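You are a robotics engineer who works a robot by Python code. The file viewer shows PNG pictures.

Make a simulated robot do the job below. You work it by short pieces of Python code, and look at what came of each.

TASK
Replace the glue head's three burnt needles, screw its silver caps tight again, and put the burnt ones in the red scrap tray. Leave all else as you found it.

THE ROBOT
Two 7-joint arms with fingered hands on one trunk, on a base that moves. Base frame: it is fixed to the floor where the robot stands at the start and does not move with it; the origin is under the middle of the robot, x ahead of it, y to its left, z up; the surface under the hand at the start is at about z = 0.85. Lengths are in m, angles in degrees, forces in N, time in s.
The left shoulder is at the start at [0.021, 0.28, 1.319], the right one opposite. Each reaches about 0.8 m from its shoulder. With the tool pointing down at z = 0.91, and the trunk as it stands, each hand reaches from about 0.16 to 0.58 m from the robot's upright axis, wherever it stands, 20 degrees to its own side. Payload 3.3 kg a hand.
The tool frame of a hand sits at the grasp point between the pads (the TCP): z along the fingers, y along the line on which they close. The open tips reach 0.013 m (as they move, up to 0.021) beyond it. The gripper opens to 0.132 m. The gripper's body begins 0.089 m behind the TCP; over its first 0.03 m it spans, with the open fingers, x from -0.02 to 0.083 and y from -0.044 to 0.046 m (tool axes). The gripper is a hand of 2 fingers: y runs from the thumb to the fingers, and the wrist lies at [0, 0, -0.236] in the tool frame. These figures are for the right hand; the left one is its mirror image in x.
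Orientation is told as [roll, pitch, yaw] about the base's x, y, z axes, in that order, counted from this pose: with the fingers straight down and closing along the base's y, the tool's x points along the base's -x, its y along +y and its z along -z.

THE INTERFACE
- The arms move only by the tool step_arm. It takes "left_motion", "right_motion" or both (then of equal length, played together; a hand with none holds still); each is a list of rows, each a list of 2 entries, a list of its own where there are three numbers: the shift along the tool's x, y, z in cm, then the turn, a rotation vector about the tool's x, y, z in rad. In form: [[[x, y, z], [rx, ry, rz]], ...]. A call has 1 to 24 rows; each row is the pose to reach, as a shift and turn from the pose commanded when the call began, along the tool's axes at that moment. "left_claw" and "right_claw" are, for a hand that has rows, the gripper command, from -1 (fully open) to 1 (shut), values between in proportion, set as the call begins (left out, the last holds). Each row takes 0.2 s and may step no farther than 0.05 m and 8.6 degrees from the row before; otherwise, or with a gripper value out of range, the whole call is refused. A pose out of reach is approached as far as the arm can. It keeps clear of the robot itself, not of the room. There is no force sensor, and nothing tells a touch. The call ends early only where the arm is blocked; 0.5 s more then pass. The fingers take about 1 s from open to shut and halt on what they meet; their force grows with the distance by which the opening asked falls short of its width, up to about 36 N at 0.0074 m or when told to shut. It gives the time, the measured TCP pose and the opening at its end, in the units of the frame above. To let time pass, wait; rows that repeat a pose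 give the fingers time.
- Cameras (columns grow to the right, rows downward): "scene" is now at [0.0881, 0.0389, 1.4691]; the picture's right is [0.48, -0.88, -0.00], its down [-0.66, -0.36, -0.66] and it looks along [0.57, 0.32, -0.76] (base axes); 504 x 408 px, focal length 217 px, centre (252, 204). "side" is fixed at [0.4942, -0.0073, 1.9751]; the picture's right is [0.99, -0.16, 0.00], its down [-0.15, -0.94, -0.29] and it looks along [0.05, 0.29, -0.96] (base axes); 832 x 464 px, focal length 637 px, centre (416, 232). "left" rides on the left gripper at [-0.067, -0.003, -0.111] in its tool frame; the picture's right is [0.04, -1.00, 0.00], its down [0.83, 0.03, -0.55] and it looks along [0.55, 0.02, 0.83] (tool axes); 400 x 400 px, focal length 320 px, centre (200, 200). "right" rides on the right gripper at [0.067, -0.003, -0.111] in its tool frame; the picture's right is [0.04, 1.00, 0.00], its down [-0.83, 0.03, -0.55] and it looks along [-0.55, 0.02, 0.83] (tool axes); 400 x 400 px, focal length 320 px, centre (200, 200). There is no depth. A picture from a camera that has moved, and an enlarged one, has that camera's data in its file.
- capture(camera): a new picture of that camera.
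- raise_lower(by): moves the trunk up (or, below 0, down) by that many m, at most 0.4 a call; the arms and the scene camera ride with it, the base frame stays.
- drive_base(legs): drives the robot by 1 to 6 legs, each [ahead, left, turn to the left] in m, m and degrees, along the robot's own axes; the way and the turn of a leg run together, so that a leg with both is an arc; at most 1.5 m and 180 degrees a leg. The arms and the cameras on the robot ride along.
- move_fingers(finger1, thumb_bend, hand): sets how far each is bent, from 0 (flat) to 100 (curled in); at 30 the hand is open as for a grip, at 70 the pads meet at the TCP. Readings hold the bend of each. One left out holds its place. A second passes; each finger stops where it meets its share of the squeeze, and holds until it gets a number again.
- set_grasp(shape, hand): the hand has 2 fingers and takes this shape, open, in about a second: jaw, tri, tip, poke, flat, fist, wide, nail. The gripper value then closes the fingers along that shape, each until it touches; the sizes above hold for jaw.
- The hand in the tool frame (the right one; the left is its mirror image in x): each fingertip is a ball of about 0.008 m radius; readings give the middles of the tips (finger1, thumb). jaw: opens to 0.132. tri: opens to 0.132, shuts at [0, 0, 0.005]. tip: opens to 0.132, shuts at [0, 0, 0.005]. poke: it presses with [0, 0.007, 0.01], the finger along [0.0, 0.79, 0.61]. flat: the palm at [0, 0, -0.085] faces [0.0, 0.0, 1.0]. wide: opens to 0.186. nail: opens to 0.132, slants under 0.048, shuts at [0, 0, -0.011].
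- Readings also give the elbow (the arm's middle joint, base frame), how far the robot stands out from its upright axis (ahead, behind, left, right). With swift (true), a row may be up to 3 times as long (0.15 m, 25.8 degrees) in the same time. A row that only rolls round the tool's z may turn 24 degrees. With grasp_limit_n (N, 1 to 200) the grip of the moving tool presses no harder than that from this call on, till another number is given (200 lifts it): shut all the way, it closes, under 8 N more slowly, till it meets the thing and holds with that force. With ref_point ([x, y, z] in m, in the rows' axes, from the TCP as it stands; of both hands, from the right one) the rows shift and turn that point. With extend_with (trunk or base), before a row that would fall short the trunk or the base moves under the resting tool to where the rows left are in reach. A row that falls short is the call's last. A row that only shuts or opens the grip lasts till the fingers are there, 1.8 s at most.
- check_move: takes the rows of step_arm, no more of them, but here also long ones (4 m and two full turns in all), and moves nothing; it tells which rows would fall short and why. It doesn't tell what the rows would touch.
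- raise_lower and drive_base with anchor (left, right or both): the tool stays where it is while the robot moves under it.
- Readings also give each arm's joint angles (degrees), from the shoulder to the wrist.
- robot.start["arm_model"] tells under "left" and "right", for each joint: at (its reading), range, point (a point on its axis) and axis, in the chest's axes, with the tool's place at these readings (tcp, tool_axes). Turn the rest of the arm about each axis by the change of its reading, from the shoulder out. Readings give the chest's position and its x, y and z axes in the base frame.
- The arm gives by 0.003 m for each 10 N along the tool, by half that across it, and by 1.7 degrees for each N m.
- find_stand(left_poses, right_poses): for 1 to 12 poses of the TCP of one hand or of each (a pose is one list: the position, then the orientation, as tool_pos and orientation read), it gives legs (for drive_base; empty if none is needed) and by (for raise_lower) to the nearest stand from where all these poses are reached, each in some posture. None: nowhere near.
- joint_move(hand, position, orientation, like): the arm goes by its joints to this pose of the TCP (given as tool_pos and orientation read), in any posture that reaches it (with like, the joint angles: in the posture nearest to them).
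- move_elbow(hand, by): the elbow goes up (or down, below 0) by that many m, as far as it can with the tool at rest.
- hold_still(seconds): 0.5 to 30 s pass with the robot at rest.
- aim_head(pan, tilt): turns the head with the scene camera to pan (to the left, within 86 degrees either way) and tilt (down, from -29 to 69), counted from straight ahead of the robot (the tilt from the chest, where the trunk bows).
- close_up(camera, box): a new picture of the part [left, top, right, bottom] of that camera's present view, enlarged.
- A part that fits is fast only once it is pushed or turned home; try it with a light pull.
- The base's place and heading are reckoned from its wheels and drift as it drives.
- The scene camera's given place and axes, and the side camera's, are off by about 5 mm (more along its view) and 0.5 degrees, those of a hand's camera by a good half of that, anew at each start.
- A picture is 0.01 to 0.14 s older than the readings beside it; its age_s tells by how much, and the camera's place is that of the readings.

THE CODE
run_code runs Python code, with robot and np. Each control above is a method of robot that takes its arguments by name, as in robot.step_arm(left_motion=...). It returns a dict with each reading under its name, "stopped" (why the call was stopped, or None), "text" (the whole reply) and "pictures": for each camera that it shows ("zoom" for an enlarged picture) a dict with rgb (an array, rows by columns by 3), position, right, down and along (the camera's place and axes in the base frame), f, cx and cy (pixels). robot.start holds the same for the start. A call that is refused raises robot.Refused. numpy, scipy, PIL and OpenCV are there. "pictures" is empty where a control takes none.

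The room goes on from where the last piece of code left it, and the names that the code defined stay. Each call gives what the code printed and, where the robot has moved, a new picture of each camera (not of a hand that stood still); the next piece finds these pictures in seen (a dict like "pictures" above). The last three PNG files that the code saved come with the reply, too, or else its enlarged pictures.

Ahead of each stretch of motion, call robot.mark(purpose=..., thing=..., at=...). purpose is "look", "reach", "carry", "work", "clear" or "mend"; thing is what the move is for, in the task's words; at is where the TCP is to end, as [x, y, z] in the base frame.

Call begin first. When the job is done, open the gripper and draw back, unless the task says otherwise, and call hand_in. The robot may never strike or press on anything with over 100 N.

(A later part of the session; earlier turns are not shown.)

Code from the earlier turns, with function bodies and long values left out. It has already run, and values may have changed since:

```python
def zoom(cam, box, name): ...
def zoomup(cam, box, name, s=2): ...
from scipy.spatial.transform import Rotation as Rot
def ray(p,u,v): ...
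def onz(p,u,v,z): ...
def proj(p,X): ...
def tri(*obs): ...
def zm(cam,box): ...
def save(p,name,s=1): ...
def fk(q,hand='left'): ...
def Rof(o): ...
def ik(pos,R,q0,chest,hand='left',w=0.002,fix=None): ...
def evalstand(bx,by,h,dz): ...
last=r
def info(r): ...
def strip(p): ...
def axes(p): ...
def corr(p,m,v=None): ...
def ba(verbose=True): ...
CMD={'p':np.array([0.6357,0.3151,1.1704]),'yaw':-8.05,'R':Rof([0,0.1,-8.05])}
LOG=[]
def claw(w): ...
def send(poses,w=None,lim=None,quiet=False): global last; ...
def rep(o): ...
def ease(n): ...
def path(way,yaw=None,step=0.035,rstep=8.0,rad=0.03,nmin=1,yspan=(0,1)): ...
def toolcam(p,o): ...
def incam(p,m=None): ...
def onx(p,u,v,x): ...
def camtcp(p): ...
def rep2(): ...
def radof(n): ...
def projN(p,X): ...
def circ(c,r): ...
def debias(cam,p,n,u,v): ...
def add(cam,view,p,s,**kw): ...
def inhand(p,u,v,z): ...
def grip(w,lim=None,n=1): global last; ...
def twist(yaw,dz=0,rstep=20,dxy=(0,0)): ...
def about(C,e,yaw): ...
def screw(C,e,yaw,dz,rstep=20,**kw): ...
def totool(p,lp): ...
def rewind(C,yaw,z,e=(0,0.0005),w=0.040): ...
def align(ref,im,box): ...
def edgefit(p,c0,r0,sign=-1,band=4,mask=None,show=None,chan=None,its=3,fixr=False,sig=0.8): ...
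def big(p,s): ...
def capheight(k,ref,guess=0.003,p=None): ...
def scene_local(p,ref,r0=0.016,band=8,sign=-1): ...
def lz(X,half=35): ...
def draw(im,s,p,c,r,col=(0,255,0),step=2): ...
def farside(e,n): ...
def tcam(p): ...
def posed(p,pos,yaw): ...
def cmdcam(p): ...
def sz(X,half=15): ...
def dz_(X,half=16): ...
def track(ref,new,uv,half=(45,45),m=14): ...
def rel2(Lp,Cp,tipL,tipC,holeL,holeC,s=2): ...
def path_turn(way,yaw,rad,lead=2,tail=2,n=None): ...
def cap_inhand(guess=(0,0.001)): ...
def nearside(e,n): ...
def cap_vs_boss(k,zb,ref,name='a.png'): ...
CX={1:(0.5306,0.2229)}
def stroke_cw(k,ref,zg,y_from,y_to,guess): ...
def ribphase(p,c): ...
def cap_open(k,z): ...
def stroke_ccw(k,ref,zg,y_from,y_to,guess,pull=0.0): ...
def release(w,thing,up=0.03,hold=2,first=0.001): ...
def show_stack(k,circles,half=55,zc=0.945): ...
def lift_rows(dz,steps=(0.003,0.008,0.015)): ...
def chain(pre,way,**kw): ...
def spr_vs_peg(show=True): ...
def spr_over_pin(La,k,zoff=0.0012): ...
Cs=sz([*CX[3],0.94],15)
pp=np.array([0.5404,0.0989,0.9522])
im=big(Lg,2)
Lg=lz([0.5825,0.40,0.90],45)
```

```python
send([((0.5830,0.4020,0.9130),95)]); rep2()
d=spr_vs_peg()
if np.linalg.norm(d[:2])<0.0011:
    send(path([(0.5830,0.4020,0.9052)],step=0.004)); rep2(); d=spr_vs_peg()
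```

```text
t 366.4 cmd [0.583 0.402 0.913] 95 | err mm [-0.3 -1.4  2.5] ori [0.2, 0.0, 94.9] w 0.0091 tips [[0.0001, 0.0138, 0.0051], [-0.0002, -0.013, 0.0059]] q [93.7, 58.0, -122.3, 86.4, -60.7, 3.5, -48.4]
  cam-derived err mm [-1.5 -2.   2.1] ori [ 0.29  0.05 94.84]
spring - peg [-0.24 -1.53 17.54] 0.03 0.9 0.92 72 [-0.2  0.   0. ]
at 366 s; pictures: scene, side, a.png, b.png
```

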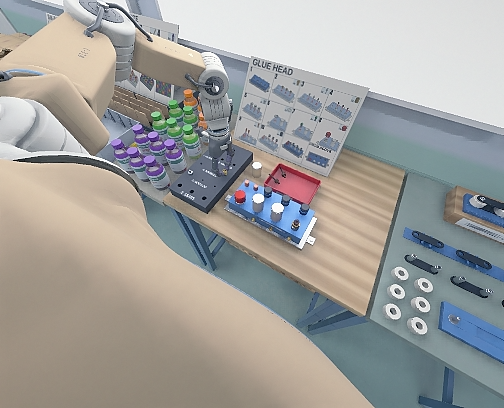

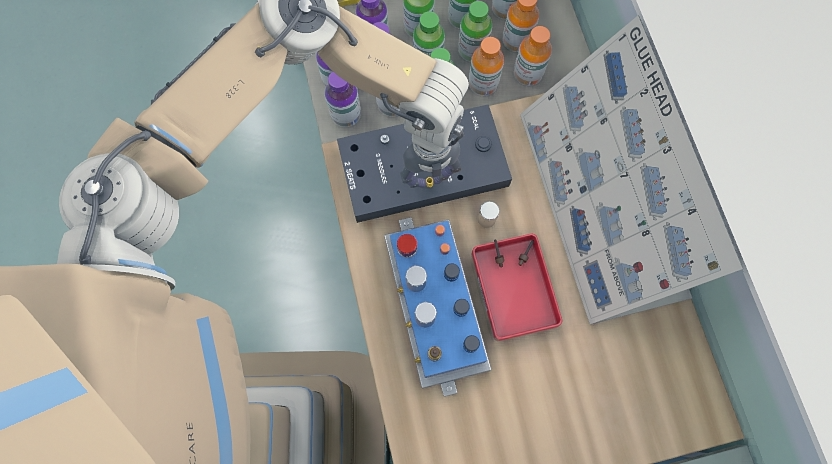

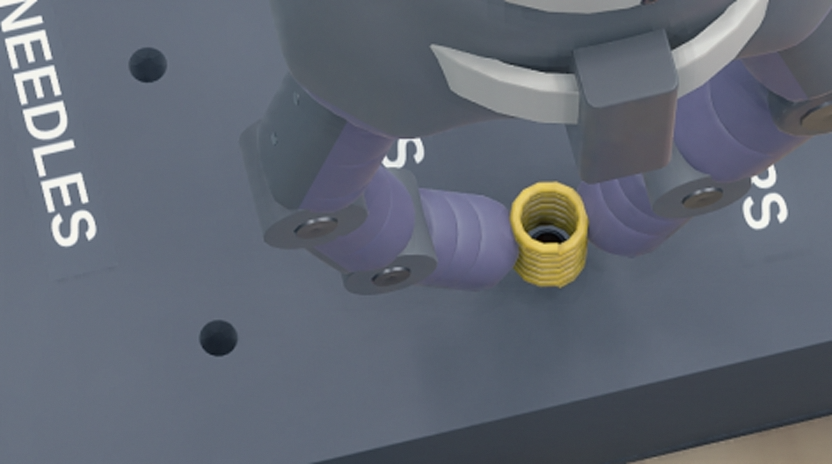

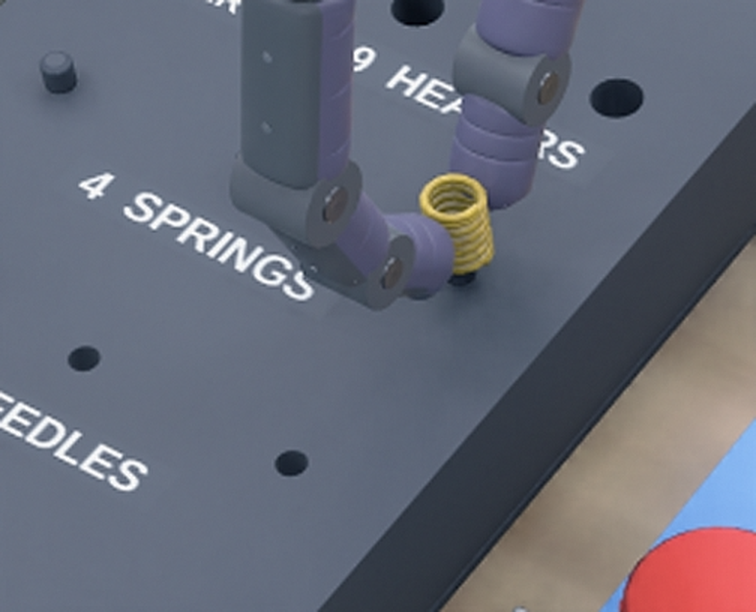

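```python
q=(0.5833,0.4031)
send([((*q,0.9127),95),((*q,0.911),95),((*q,0.908),95),((*q,0.9053),95)]); rep2()
d=spr_vs_peg()
Lg=lz([0.5825,0.40,0.90],45); save(Lg,'c.png',2)
```

```text
t 367.6 cmd [0.5833 0.4031 0.9053] 95 | err mm [-0.7 -1.4  1.6] ori [0.2, -0.1, 94.9] w 0.0091 tips [[0.0001, 0.0138, 0.0051], [-0.0002, -0.013, 0.0059]] q [92.4, 57.8, -122.4, 85.4, -59.5, 3.4, -48.9]
  cam-derived err mm [-1.2 -2.4  0.5] ori [ 0.2   0.08 94.84]
spring - peg [-0.55  0.18 10.13] 0.01 0.92 0.92 72 [-0.  0.  0.]
at 368 s; pictures: scene, left, side, a.png, b.png, c.png
```

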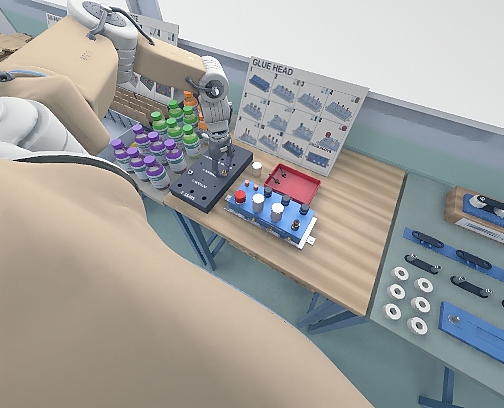

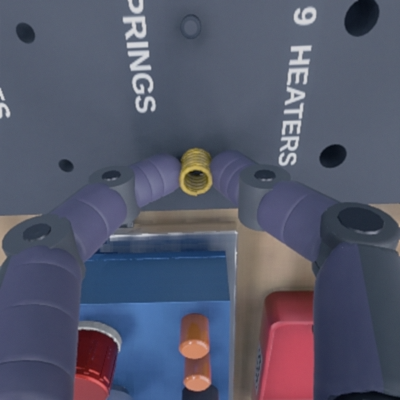

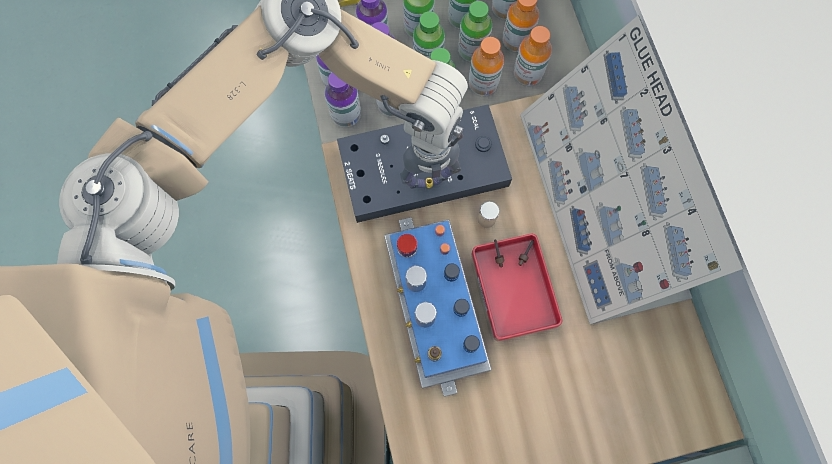

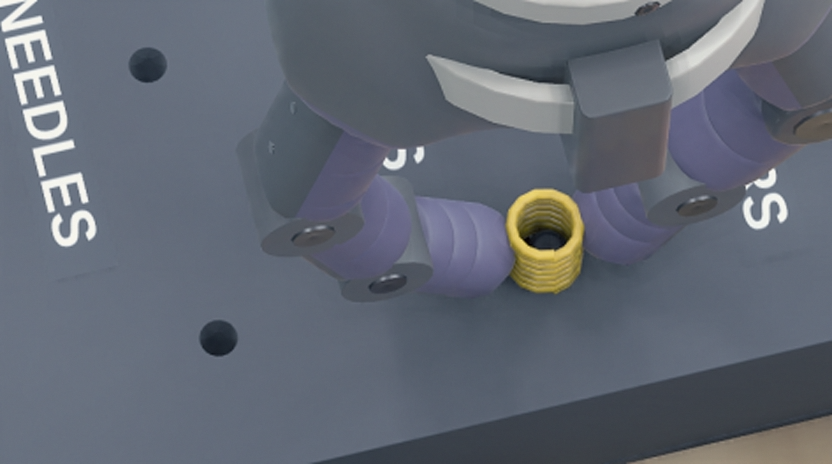

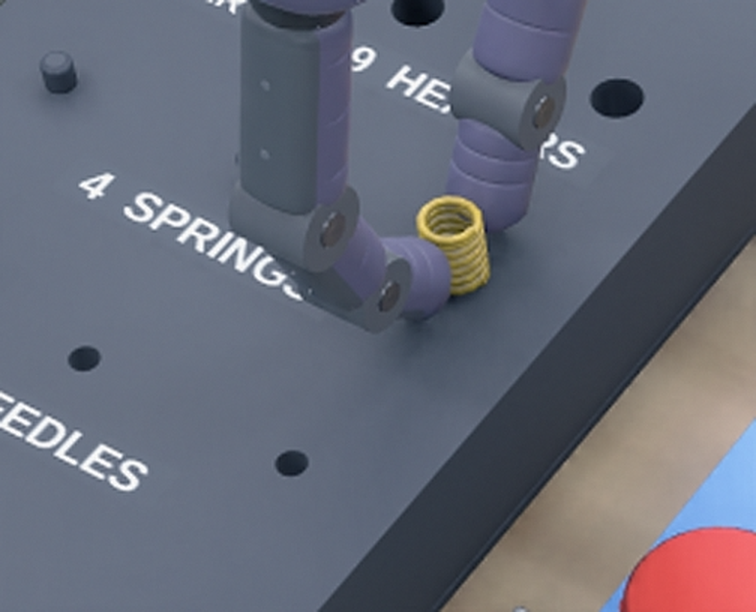

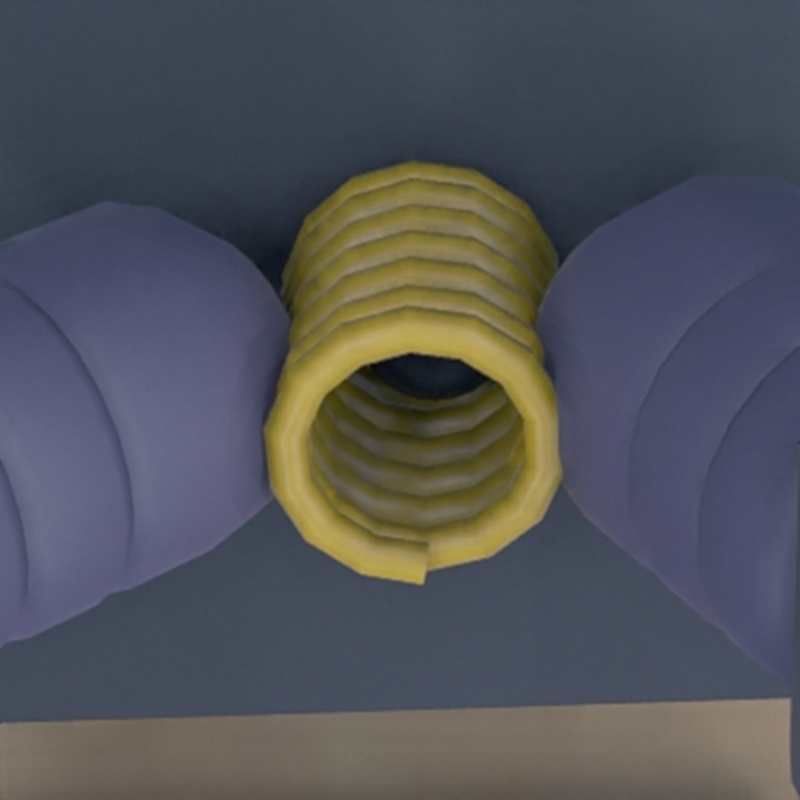

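```python
robot.mark(purpose="clear", thing="third spring on its peg", at=[0.5833,0.4031,0.925])
p0=CMD['p'].copy()
send([(p0+[0,0,0.0005],95),(p0+[0,0,0.001],95),(p0+[0,0,0.006],95),(p0+[0,0,0.018],95)],w=0.027)
robot.mark(purpose="reach", thing="third burnt needle", at=[0.5412,0.1002,0.939])
send(path([(0.5833,0.4031,0.998),(0.5412,0.1002,0.998),(0.5412,0.1002,0.9395)],rad=[0.05,0.025])); rep2()
La,im=show_stack(3,[(0.9371,0.0075),(0.9266,0.0104)],half=45,zc=0.937); save(im,'a.png')
print(spr_vs_peg(False))
S=dz_([0.70,0.20,0.87],52); save(S,'b.png',1.5); Stray=S
```

```text
t 369.5 cmd [0.5833 0.4031 0.9233] 95 | err mm [ 0.3 -1.1  0.7] ori [0.1, 0.0, 94.9] w 0.0259 tips [[0.0001, 0.0205, 0.0047], [0.0006, -0.0219, 0.0054]] q [95.2, 59.1, -121.8, 87.5, -62.6, 3.6, -48.6]
t 373.3 cmd [0.5412 0.1002 0.9395] 95.0 | err mm [-1.3 -2.6  1.4] ori [0.2, -0.1, 94.9] w 0.0259 tips [[0.0001, 0.0205, 0.0047], [0.0006, -0.0219, 0.0054]] q [93.1, 16.2, -113.7, 97.5, -67.0, -0.2, 3.5]
  cam-derived err mm [-2.1 -2.4  0.8] ori [ 0.16 -0.03 94.91]
spring - peg [-65.68 -38.9  107.86] 23.95 0.42 0.9 72 [-0.1  0.1  0. ]
[-0.0657 -0.0389  0.1079]
at 373 s; pictures: scene, left, side, a.png, b.png
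```

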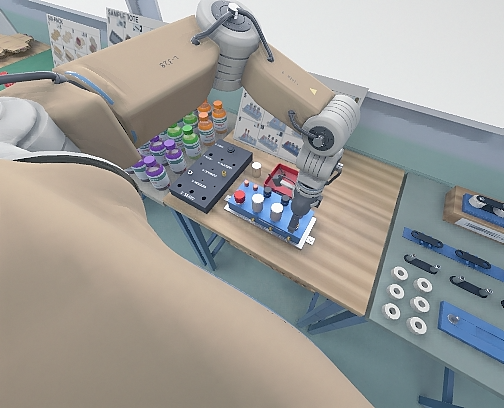

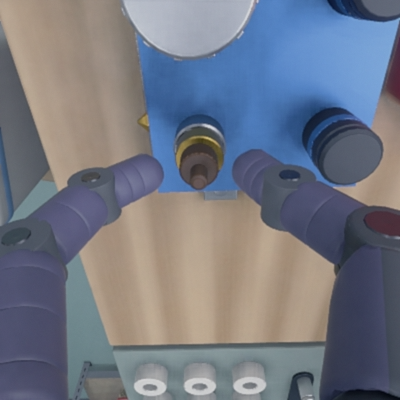

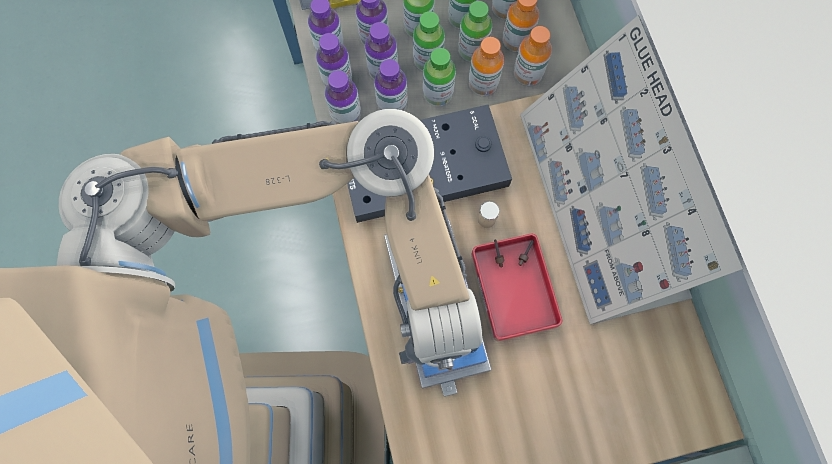

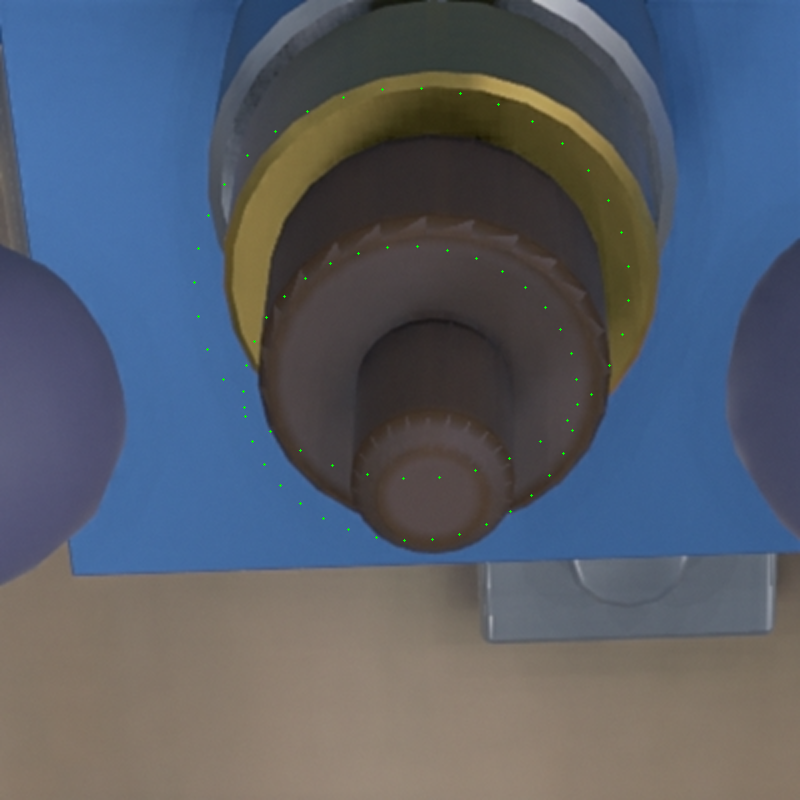

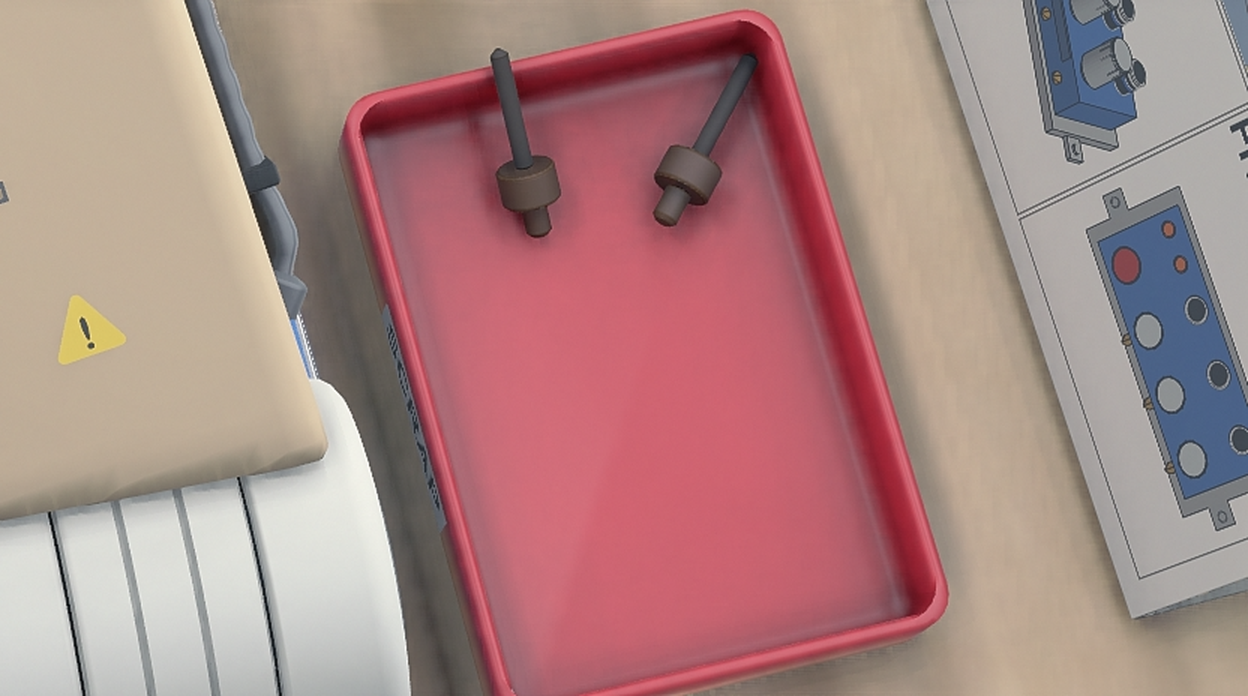

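```python
for n,(u,v,z) in dict(rimNL=(355,105,0.883),rimFL=(768,14,0.883),rimFR=(945,610,0.883),n2col=(528,184,0.869),n2pin=(539,228,0.862),n2tip=(499,50,0.890),n1col=(688,174,0.8655),n1pin=(666,214,0.867),n1tip=(752,58,0.861),mid=(650,400,0.858)).items():
    print(n,onz(Stray,u/1.5,v/1.5,z))
Ct=sz([0.69,0.25,0.87],22); save(Ct,'a.png',2)
Cs=sz([0.583,0.40,0.90],15); save(Cs,'b.png',1)
```

```text
rimNL [0.6407 0.2733 0.883 ]
rimFL [0.7537 0.2805 0.883 ]
rimFR [0.7645 0.1181 0.883 ]
n2col [0.684  0.2482 0.869 ]
n2pin [0.6857 0.2374 0.862 ]
n2tip [0.68   0.2802 0.89  ]
n1col [0.7273 0.2449 0.8655]
n1pin [0.7189 0.2347 0.867 ]
n1tip [0.752  0.2748 0.861 ]
mid [0.7062 0.1877 0.858 ]
at 373 s; pictures: a.png, b.png
```

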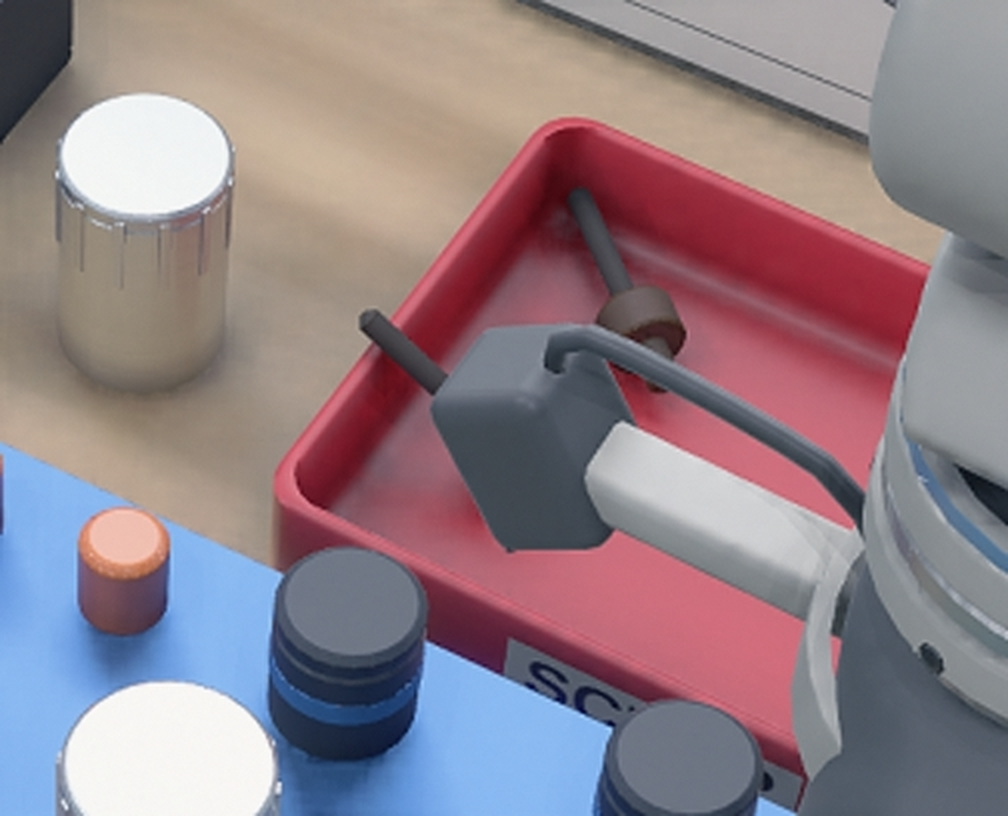

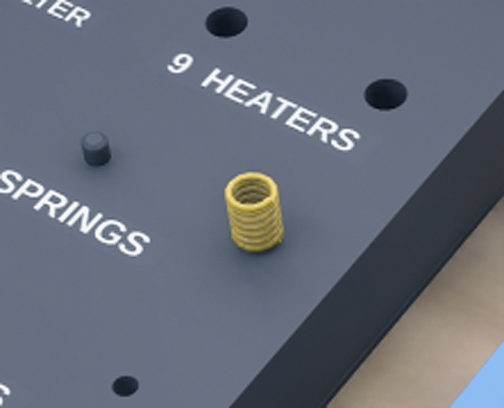

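```python
def chk(poses):
    rows=[]
    for ps in poses:
        Rn=ps[2] if len(ps)>2 else Rof([0,0,ps[1]])
        rows.append([[float(x) for x in CMD['R'].T@(np.array(ps[0])-CMD['p'])*100],[float(x) for x in Rot.from_matrix(CMD['R'].T@Rn).as_rotvec()]])
    return robot.check_move(left_motion=rows)['text']
print(chk([((0.5412,0.1002,0.99),95),((0.70,0.14,0.99),95),((0.70,0.14,0.9005),95),((0.698,0.165,0.892),95),((0.697,0.178,0.873),95),((0.69,0.2,0.90),95),((0.684,0.248,0.90),95),((0.684,0.248,0.872),95),((0.686,0.222,0.872),95)]))
for p,y,o in LOG:
    if p[0]>0.685: print(np.round(p,4),y,o['left_joint angles'],o.get('left_tool_pos'),o.get('left_orientation'),{k:v for k,v in o.items() if 'chest' in k})
print({k:v for k,v in last.items() if k not in('pictures','text')})
```

```text
every row is in reach
left fingertips at the last pose, as now bent (base frame): [[0.665, 0.22, 0.869], [0.708, 0.224, 0.869]]
[0.7    0.205  0.8975] 95.0 [85.6, 9.4, -129.0, 36.7, -59.6, 27.3, -40.4] [0.7018, 0.2042, 0.9014] [-0.1, -0.1, 95.2] {'chest position': [0.1595, -0.0113, 1.3192], 'chest axes': [[0.9904, -0.1377, -0.0093], [0.1377, 0.9905, 0.0006], [0.0091, -0.0019, 1.0]]}
[0.7    0.205  0.9055] 95 [86.9, 11.2, -127.2, 40.1, -60.6, 25.2, -40.0] [0.7001, 0.2058, 0.9076] [-0.1, -0.1, 95.2] {'chest position': [0.1596, -0.0109, 1.3191], 'chest axes': [[0.9904, -0.1377, -0.0094], [0.1377, 0.9905, 0.0003], [0.0092, -0.0016, 1.0]]}
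[0.695  0.185  0.9012] 95 [85.2, 7.9, -127.7, 37.8, -60.1, 25.7, -38.3] [0.695, 0.1852, 0.9032] [0.1, -0.2, 95.2] {'chest position': [0.1596, -0.0111, 1.3258], 'chest axes': [[0.9904, -0.1376, -0.009], [0.1377, 0.9905, 0.0005], [0.0088, -0.0017, 1.0]]}
[0.695  0.185  0.9072] 95 [86.3, 9.2, -126.4, 40.4, -60.9, 24.3, -37.9] [0.6942, 0.1867, 0.9086] [0.1, -0.2, 95.3] {'chest position': [0.1596, -0.0111, 1.3258], 'chest axes': [[0.9904, -0.1376, -0.009], [0.1377, 0.9905, 0.0005], [0.0088, -0.0017, 1.0]]}
{'stopped': None, 't': 373.3, 'left_tool_pos': [0.5399, 0.0976, 0.9409], 'left_orientation': [0.2, -0.1, 94.9], 'left_width': 0.0259, 'left_shape': 'jaw', 'left_bend': [62.0, 62.0], 'left_fingertips': [[0.0001, 0.0205, 0.0047], [0.0006, -0.0219, 0.0054]], 'left_joint angles': [93.1, 16.2, -113.7, 97.5, -67.0, -0.2, 3.5], 'left_elbow': [0.4999, 0.2815, 1.3283], 'right_tool_pos': [0.5411, -0.5022, 1.1636], 'right_orientation': [0.0, 0.1, -8.0], 'right_width': 0.1321, 'right_shape': 'jaw', 'right_bend': [30.0, 30.0], 'right_fingertips': [[0.0001, 0.0729, 0.005], [0.0004, -0.0741, 0.0045]], 'right_joint angles': [131.9, 2.5, 136.6, 76.3, 51.6, 51.0, 101.0], 'right_elbow': [0.3571, -0.3548, 1.5038], "left joints allow a turn about the tool's z of": [190.0, -170.0], 'trunk travel left (down, up)': [-0.605, 0.156], 'robot x, y, heading': [0.1535, -0.0119, -8.1], 'stands out': [0.497, 0.292, 0.401, 0.517], 'chest position': [0.1593, -0.0128, 1.3239], 'chest axes': [[0.9904, -0.1377, -0.0086], [0.1377, 0.9905, 0.0007], [0.0085, -0.0019, 1.0]], 'head pan, tilt': [44.1, 55.1]}
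at 373 s; pictures: scene, side
```

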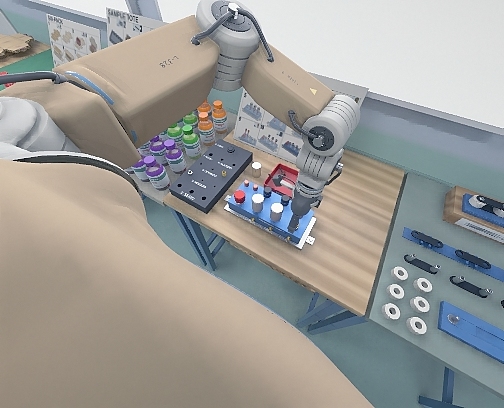

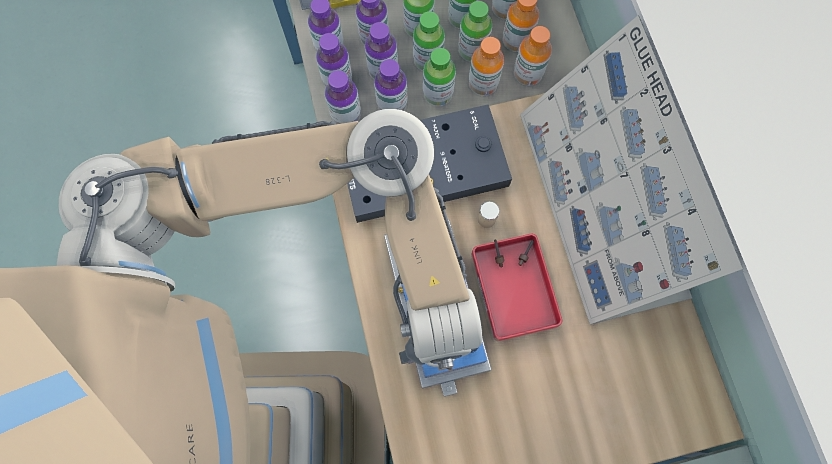

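```python
pp=np.array([0.5416,0.1007,0.939])
send([(pp,95)]*4,w=0,lim=10); rep2()
Lg=tcam(zm('left',[155,125,245,215])); save(Lg,'a.png',2)
assert 0.011<last['left_width']<0.017
robot.mark(purpose="carry", thing="third burnt needle to the red scrap tray", at=[0.696,0.182,0.874])
pre=[(pp+[0,0,s],95) for s in (0.003,0.008,0.015,0.024,0.034)]
send(chain(pre,[(0.5416,0.1007,0.996),(0.699,0.143,0.996),(0.699,0.143,0.904)],rad=[0.015,0.04],step=0.03)); rep2()
Lg=cmdcam(zm('left',[120,60,280,220])); save(Lg,'b.png',2)
Cs=sz([0.70,0.16,0.88],20); save(Cs,'c.png',2)
```

```text
t 375.7 cmd [0.5416 0.1007 0.939 ] 95 | err mm [-0.7 -0.2  1.7] ori [0.1, -0.1, 94.9] w 0.0116 tips [[-0.0006, 0.0147, 0.0046], [-0.0001, -0.0132, 0.0049]] q [93.1, 16.6, -113.9, 97.4, -66.8, -0.3, 3.1]
  cam-derived err mm [-1.  -0.8 -1.1] ori [ 0.15 -0.11 94.9 ]
t 379.6 cmd [0.699 0.143 0.904] 95.0 | err mm [ 2.6 -0.9  1.6] ori [0.2, -0.1, 94.9] w 0.0112 tips [[0.0008, 0.0142, 0.0048], [0.0005, -0.0134, 0.0053]] q [83.2, -3.4, -140.2, 25.3, -55.9, 39.2, -32.7]
  cam-derived err mm [ 2.  -2.6  0.2] ori [ 0.22 -0.15 94.83]
at 380 s; pictures: scene, left, side, a.png, b.png, c.png
```

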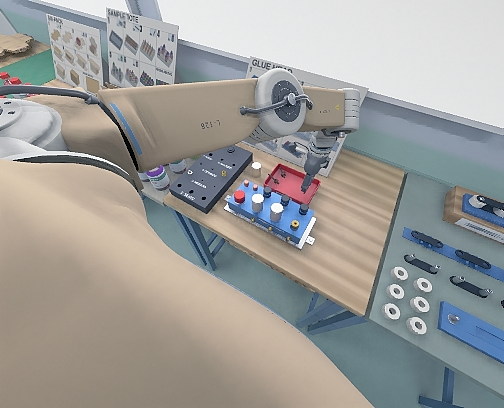

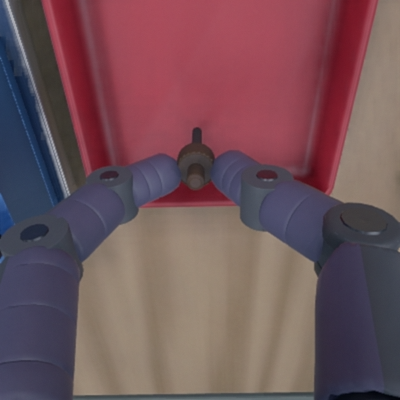

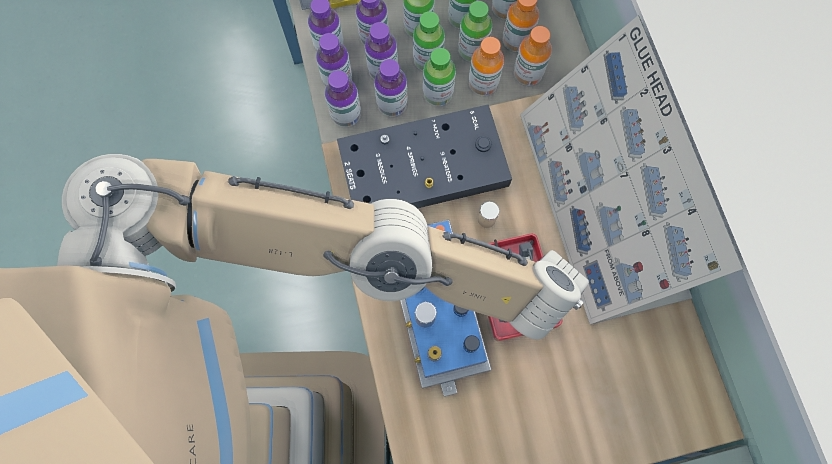

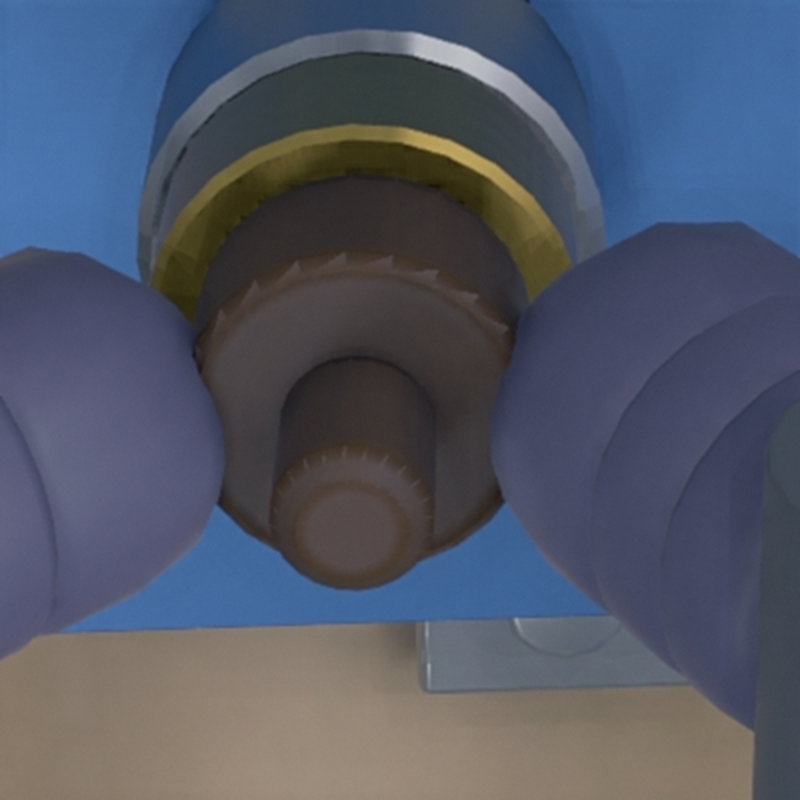

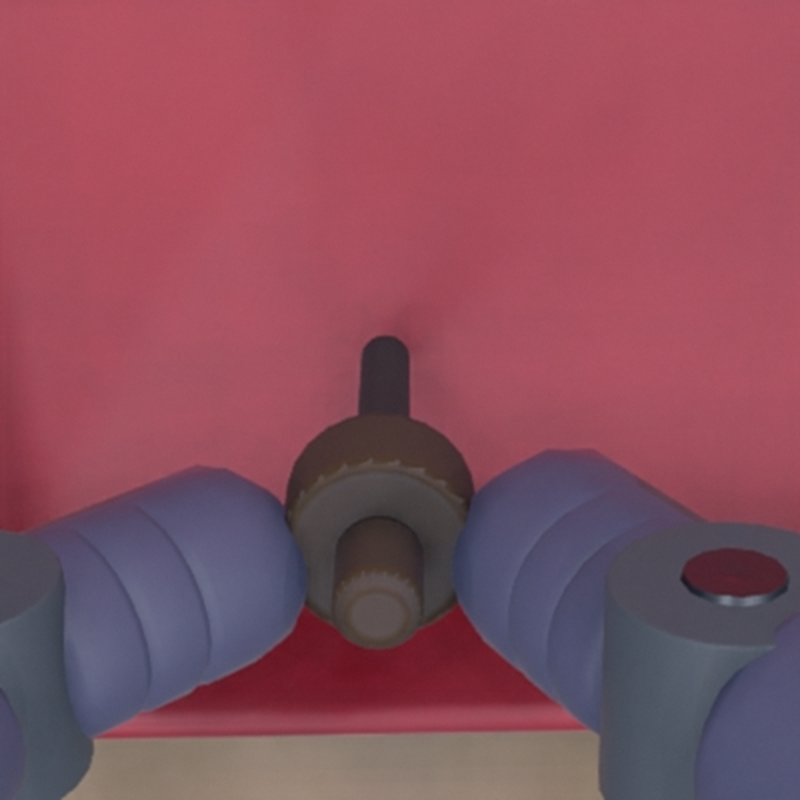

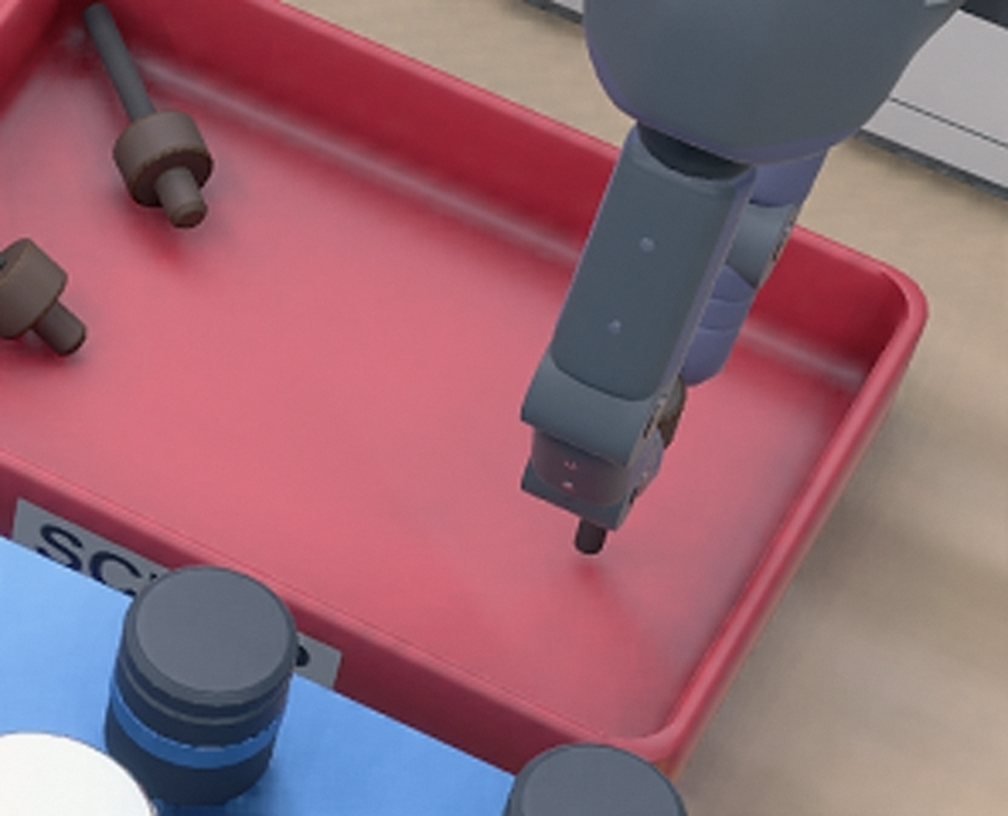

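```python
tipxy=np.array([0.699,0.143]); dirv=np.array([-0.087,0.996])
def arc(th,R=0.037): 
    t=np.radians(th); return (np.append(tipxy+dirv*R*np.sin(t),0.862+R*np.cos(t)),95)
send([((0.699,0.143,0.9005),95),arc(2),arc(10),arc(20),arc(30),arc(40)]); rep2()
Lg=cmdcam(zm('left',[120,60,280,220])); save(Lg,'b.png',2)
Cs=sz([0.70,0.16,0.88],20); save(Cs,'c.png',2)
```

```text
t 382.0 cmd [0.6969 0.1667 0.8903] 95 | err mm [0.4 0.3 1.5] ori [0.1, -0.1, 94.9] w 0.0099 tips [[0.0008, 0.0142, 0.0048], [-0.0001, -0.0132, 0.0046]] q [82.9, 2.2, -133.8, 30.8, -56.9, 31.7, -36.0]
  cam-derived err mm [-0.2 -1.8 -0.2] ori [ 0.18 -0.03 94.93]
at 382 s; pictures: scene, left, side, b.png, c.png
```

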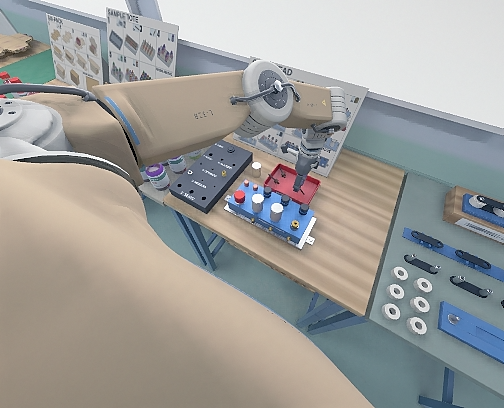

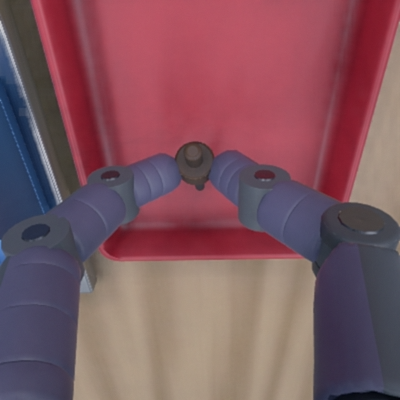

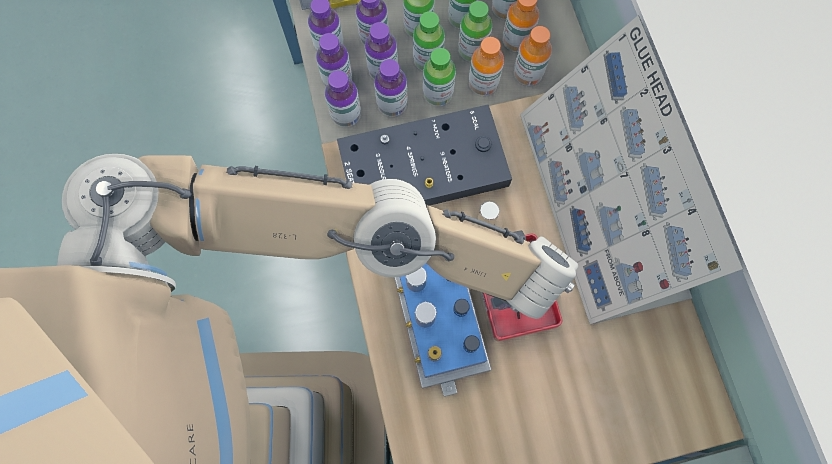

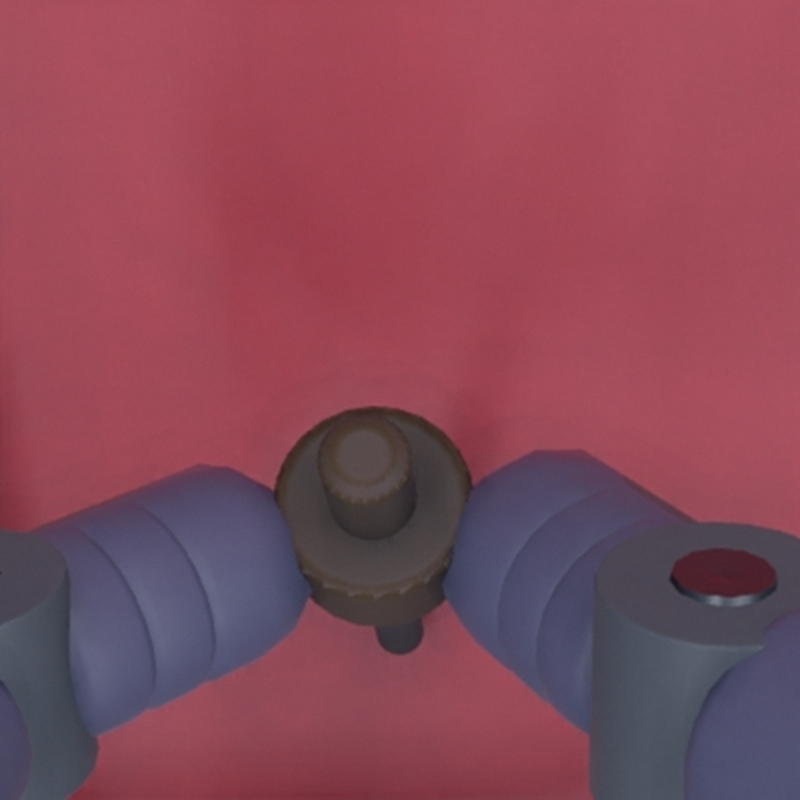

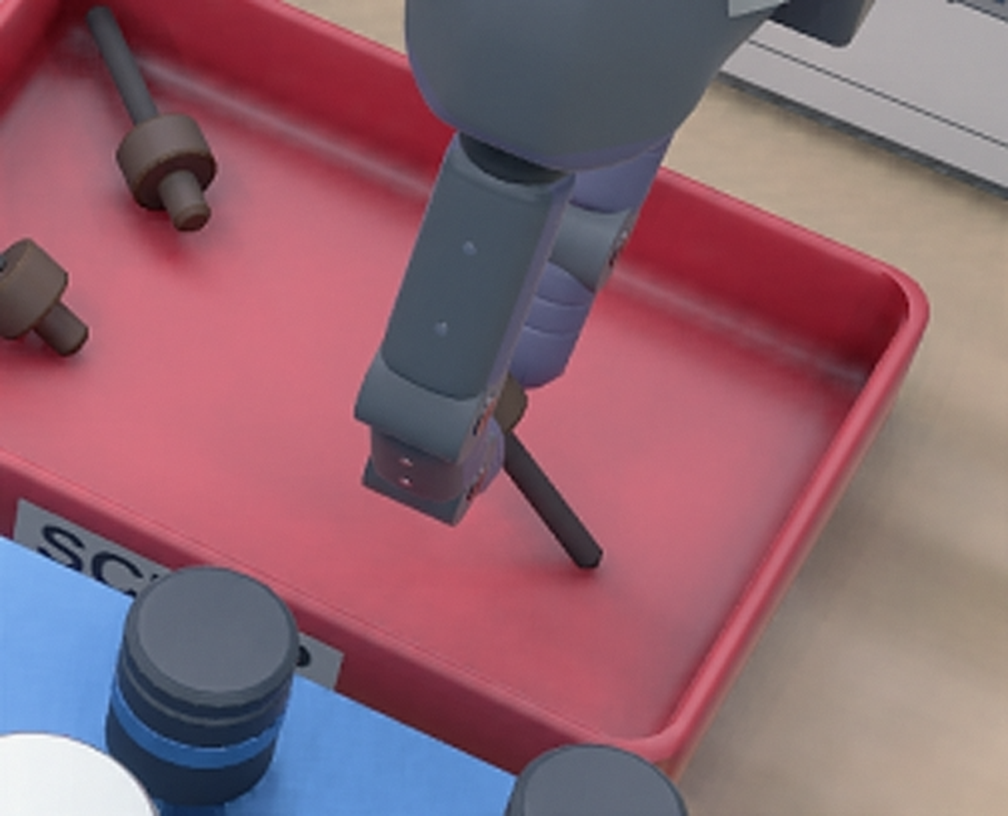

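```python
Lf=tcam(robot.capture(camera='left')['pictures']['left'])
def onx(p,u,v,x):
    o,d=ray(p,u,v); return o+d*(x-o[0])/d[0]
for n,(u,v) in dict(j1L=(110,175),j1R=(265,175),j2L=(35,232),j2R=(362,219),j1Lopen=(93,177),j1Ropen=(289,175),j2Lopen=(15,236),j2Ropen=(386,222)).items():
    print(n,[np.round(onx(Lf,u,v,x)*1000,1) for x in (-0.010,-0.012,-0.014)])
Lc=cmdcam(robot.capture(camera='left')['pictures']['left'])
for n,(u,v) in dict(rimN_in=(45,0),rimN_in2=(88,165),rimF_in=(385,0),rimF_in2=(348,180),rimR=(200,258)).items(): print(n,onz(Lc,u,v,0.883))
save(zm('left',[0,0,400,400]),'a.png',2)
```

```text
j1L [array([-10. ,  28.6, -14.7]), array([-12. ,  27.3, -18.3]), array([-14. ,  26.1, -22. ])]
j1R [array([-10. , -23. , -18.5]), array([-12. , -22.2, -22. ]), array([-14. , -21.5, -25.5])]
j2L [array([-10. ,  41.5, -44.1]), array([-12. ,  39.8, -46.7]), array([-14. ,  38.1, -49.2])]
j2R [array([-10. , -43.8, -43.2]), array([-12. , -42.3, -45.8]), array([-14. , -40.7, -48.3])]
j1Lopen [array([-10. ,  34.1, -15.6]), array([-12. ,  32.7, -19.2]), array([-14. ,  31.2, -22.8])]
j1Ropen [array([-10. , -30.6, -19. ]), array([-12. , -29.6, -22.5]), array([-14. , -28.5, -26. ])]
j2Lopen [array([-10. ,  46.2, -45.5]), array([-12. ,  44.3, -48. ]), array([-14. ,  42.4, -50.4])]
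j2Ropen [array([-10. , -49.3, -44.8]), array([-12. , -47.5, -47.3]), array([-14. , -45.7, -49.8])]
rimN_in [0.6477 0.2228 0.883 ]
rimN_in2 [0.6526 0.1656 0.883 ]
rimF_in [0.7531 0.2278 0.883 ]
rimF_in2 [0.7613 0.1634 0.883 ]
rimR [0.7009 0.1155 0.883 ]
at 382 s; pictures: a.png
```

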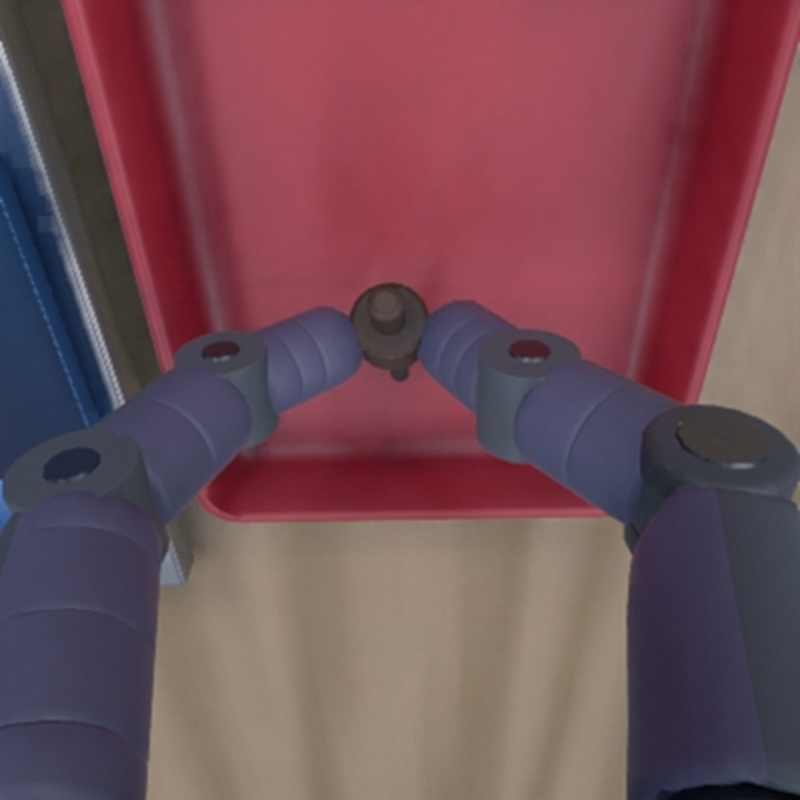

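```python
rows=[]
for th,dx in ((50,0.0015),(60,0.003),(68,0.004),(74,0.004)):
    p,y=arc(th); rows.append((p+[dx,0,0],95))
send(rows); rep2()
Lg=cmdcam(zm('left',[120,60,280,220])); save(Lg,'a.png',2)
robot.mark(purpose="clear", thing="third burnt needle in the scrap tray", at=[float(v) for v in CMD['p']+[0,0,0.02]])
p0=CMD['p'].copy()
send([(p0+[0,0,0.0003],95),(p0+[0,0,0.001],95),(p0+[0,0,0.006],95),(p0+[0,0,0.016],95)],w=0.023)
robot.mark(purpose="mend", thing="second burnt needle, resting on the scrap tray's rim", at=[0.6855,0.248,0.875])
send(path([(p0[0],p0[1],0.90),(0.6855,0.2485,0.90),(0.6855,0.2485,0.892)],rad=[0.008,0.006],step=0.025)); rep2()
La=cmdcam(zm('left',[120,60,280,220])); save(La,'b.png',2)
Cs=sz([0.69,0.23,0.875],20); save(Cs,'c.png',2)
```

```text
t 383.2 cmd [0.6999 0.1784 0.8722] 95 | err mm [-0.5  1.6  2.5] ori [0.2, -0.1, 94.9] w 0.0093 tips [[0.0007, 0.0132, 0.0058], [0.0004, -0.0119, 0.0055]] q [79.5, 1.0, -139.5, 25.2, -52.5, 36.7, -35.2]
  cam-derived err mm [-0.8 -2.4  1. ] ori [ 0.21 -0.05 94.81]
t 385.4 cmd [0.6999 0.1784 0.8882] 95 | err mm [-0.9  0.3  1.3] ori [0.1, -0.1, 94.9] w 0.0225 tips [[-0.0004, 0.019, 0.0052], [-0.0007, -0.0203, 0.0047]] q [82.4, 3.2, -134.8, 29.8, -56.1, 32.7, -37.0]
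t 387.8 cmd [0.6855 0.2485 0.892 ] 95.0 | err mm [0.7 1.1 1.2] ori [0.2, -0.1, 94.9] w 0.0225 tips [[-0.0004, 0.019, 0.0052], [-0.0007, -0.0203, 0.0047]] q [86.3, 20.1, -126.2, 48.9, -57.7, 20.5, -41.0]
  cam-derived err mm [-0.9  0.5  2.3] ori [ 0.23 -0.05 94.87]
at 388 s; pictures: scene, left, side, a.png, b.png, c.png
```

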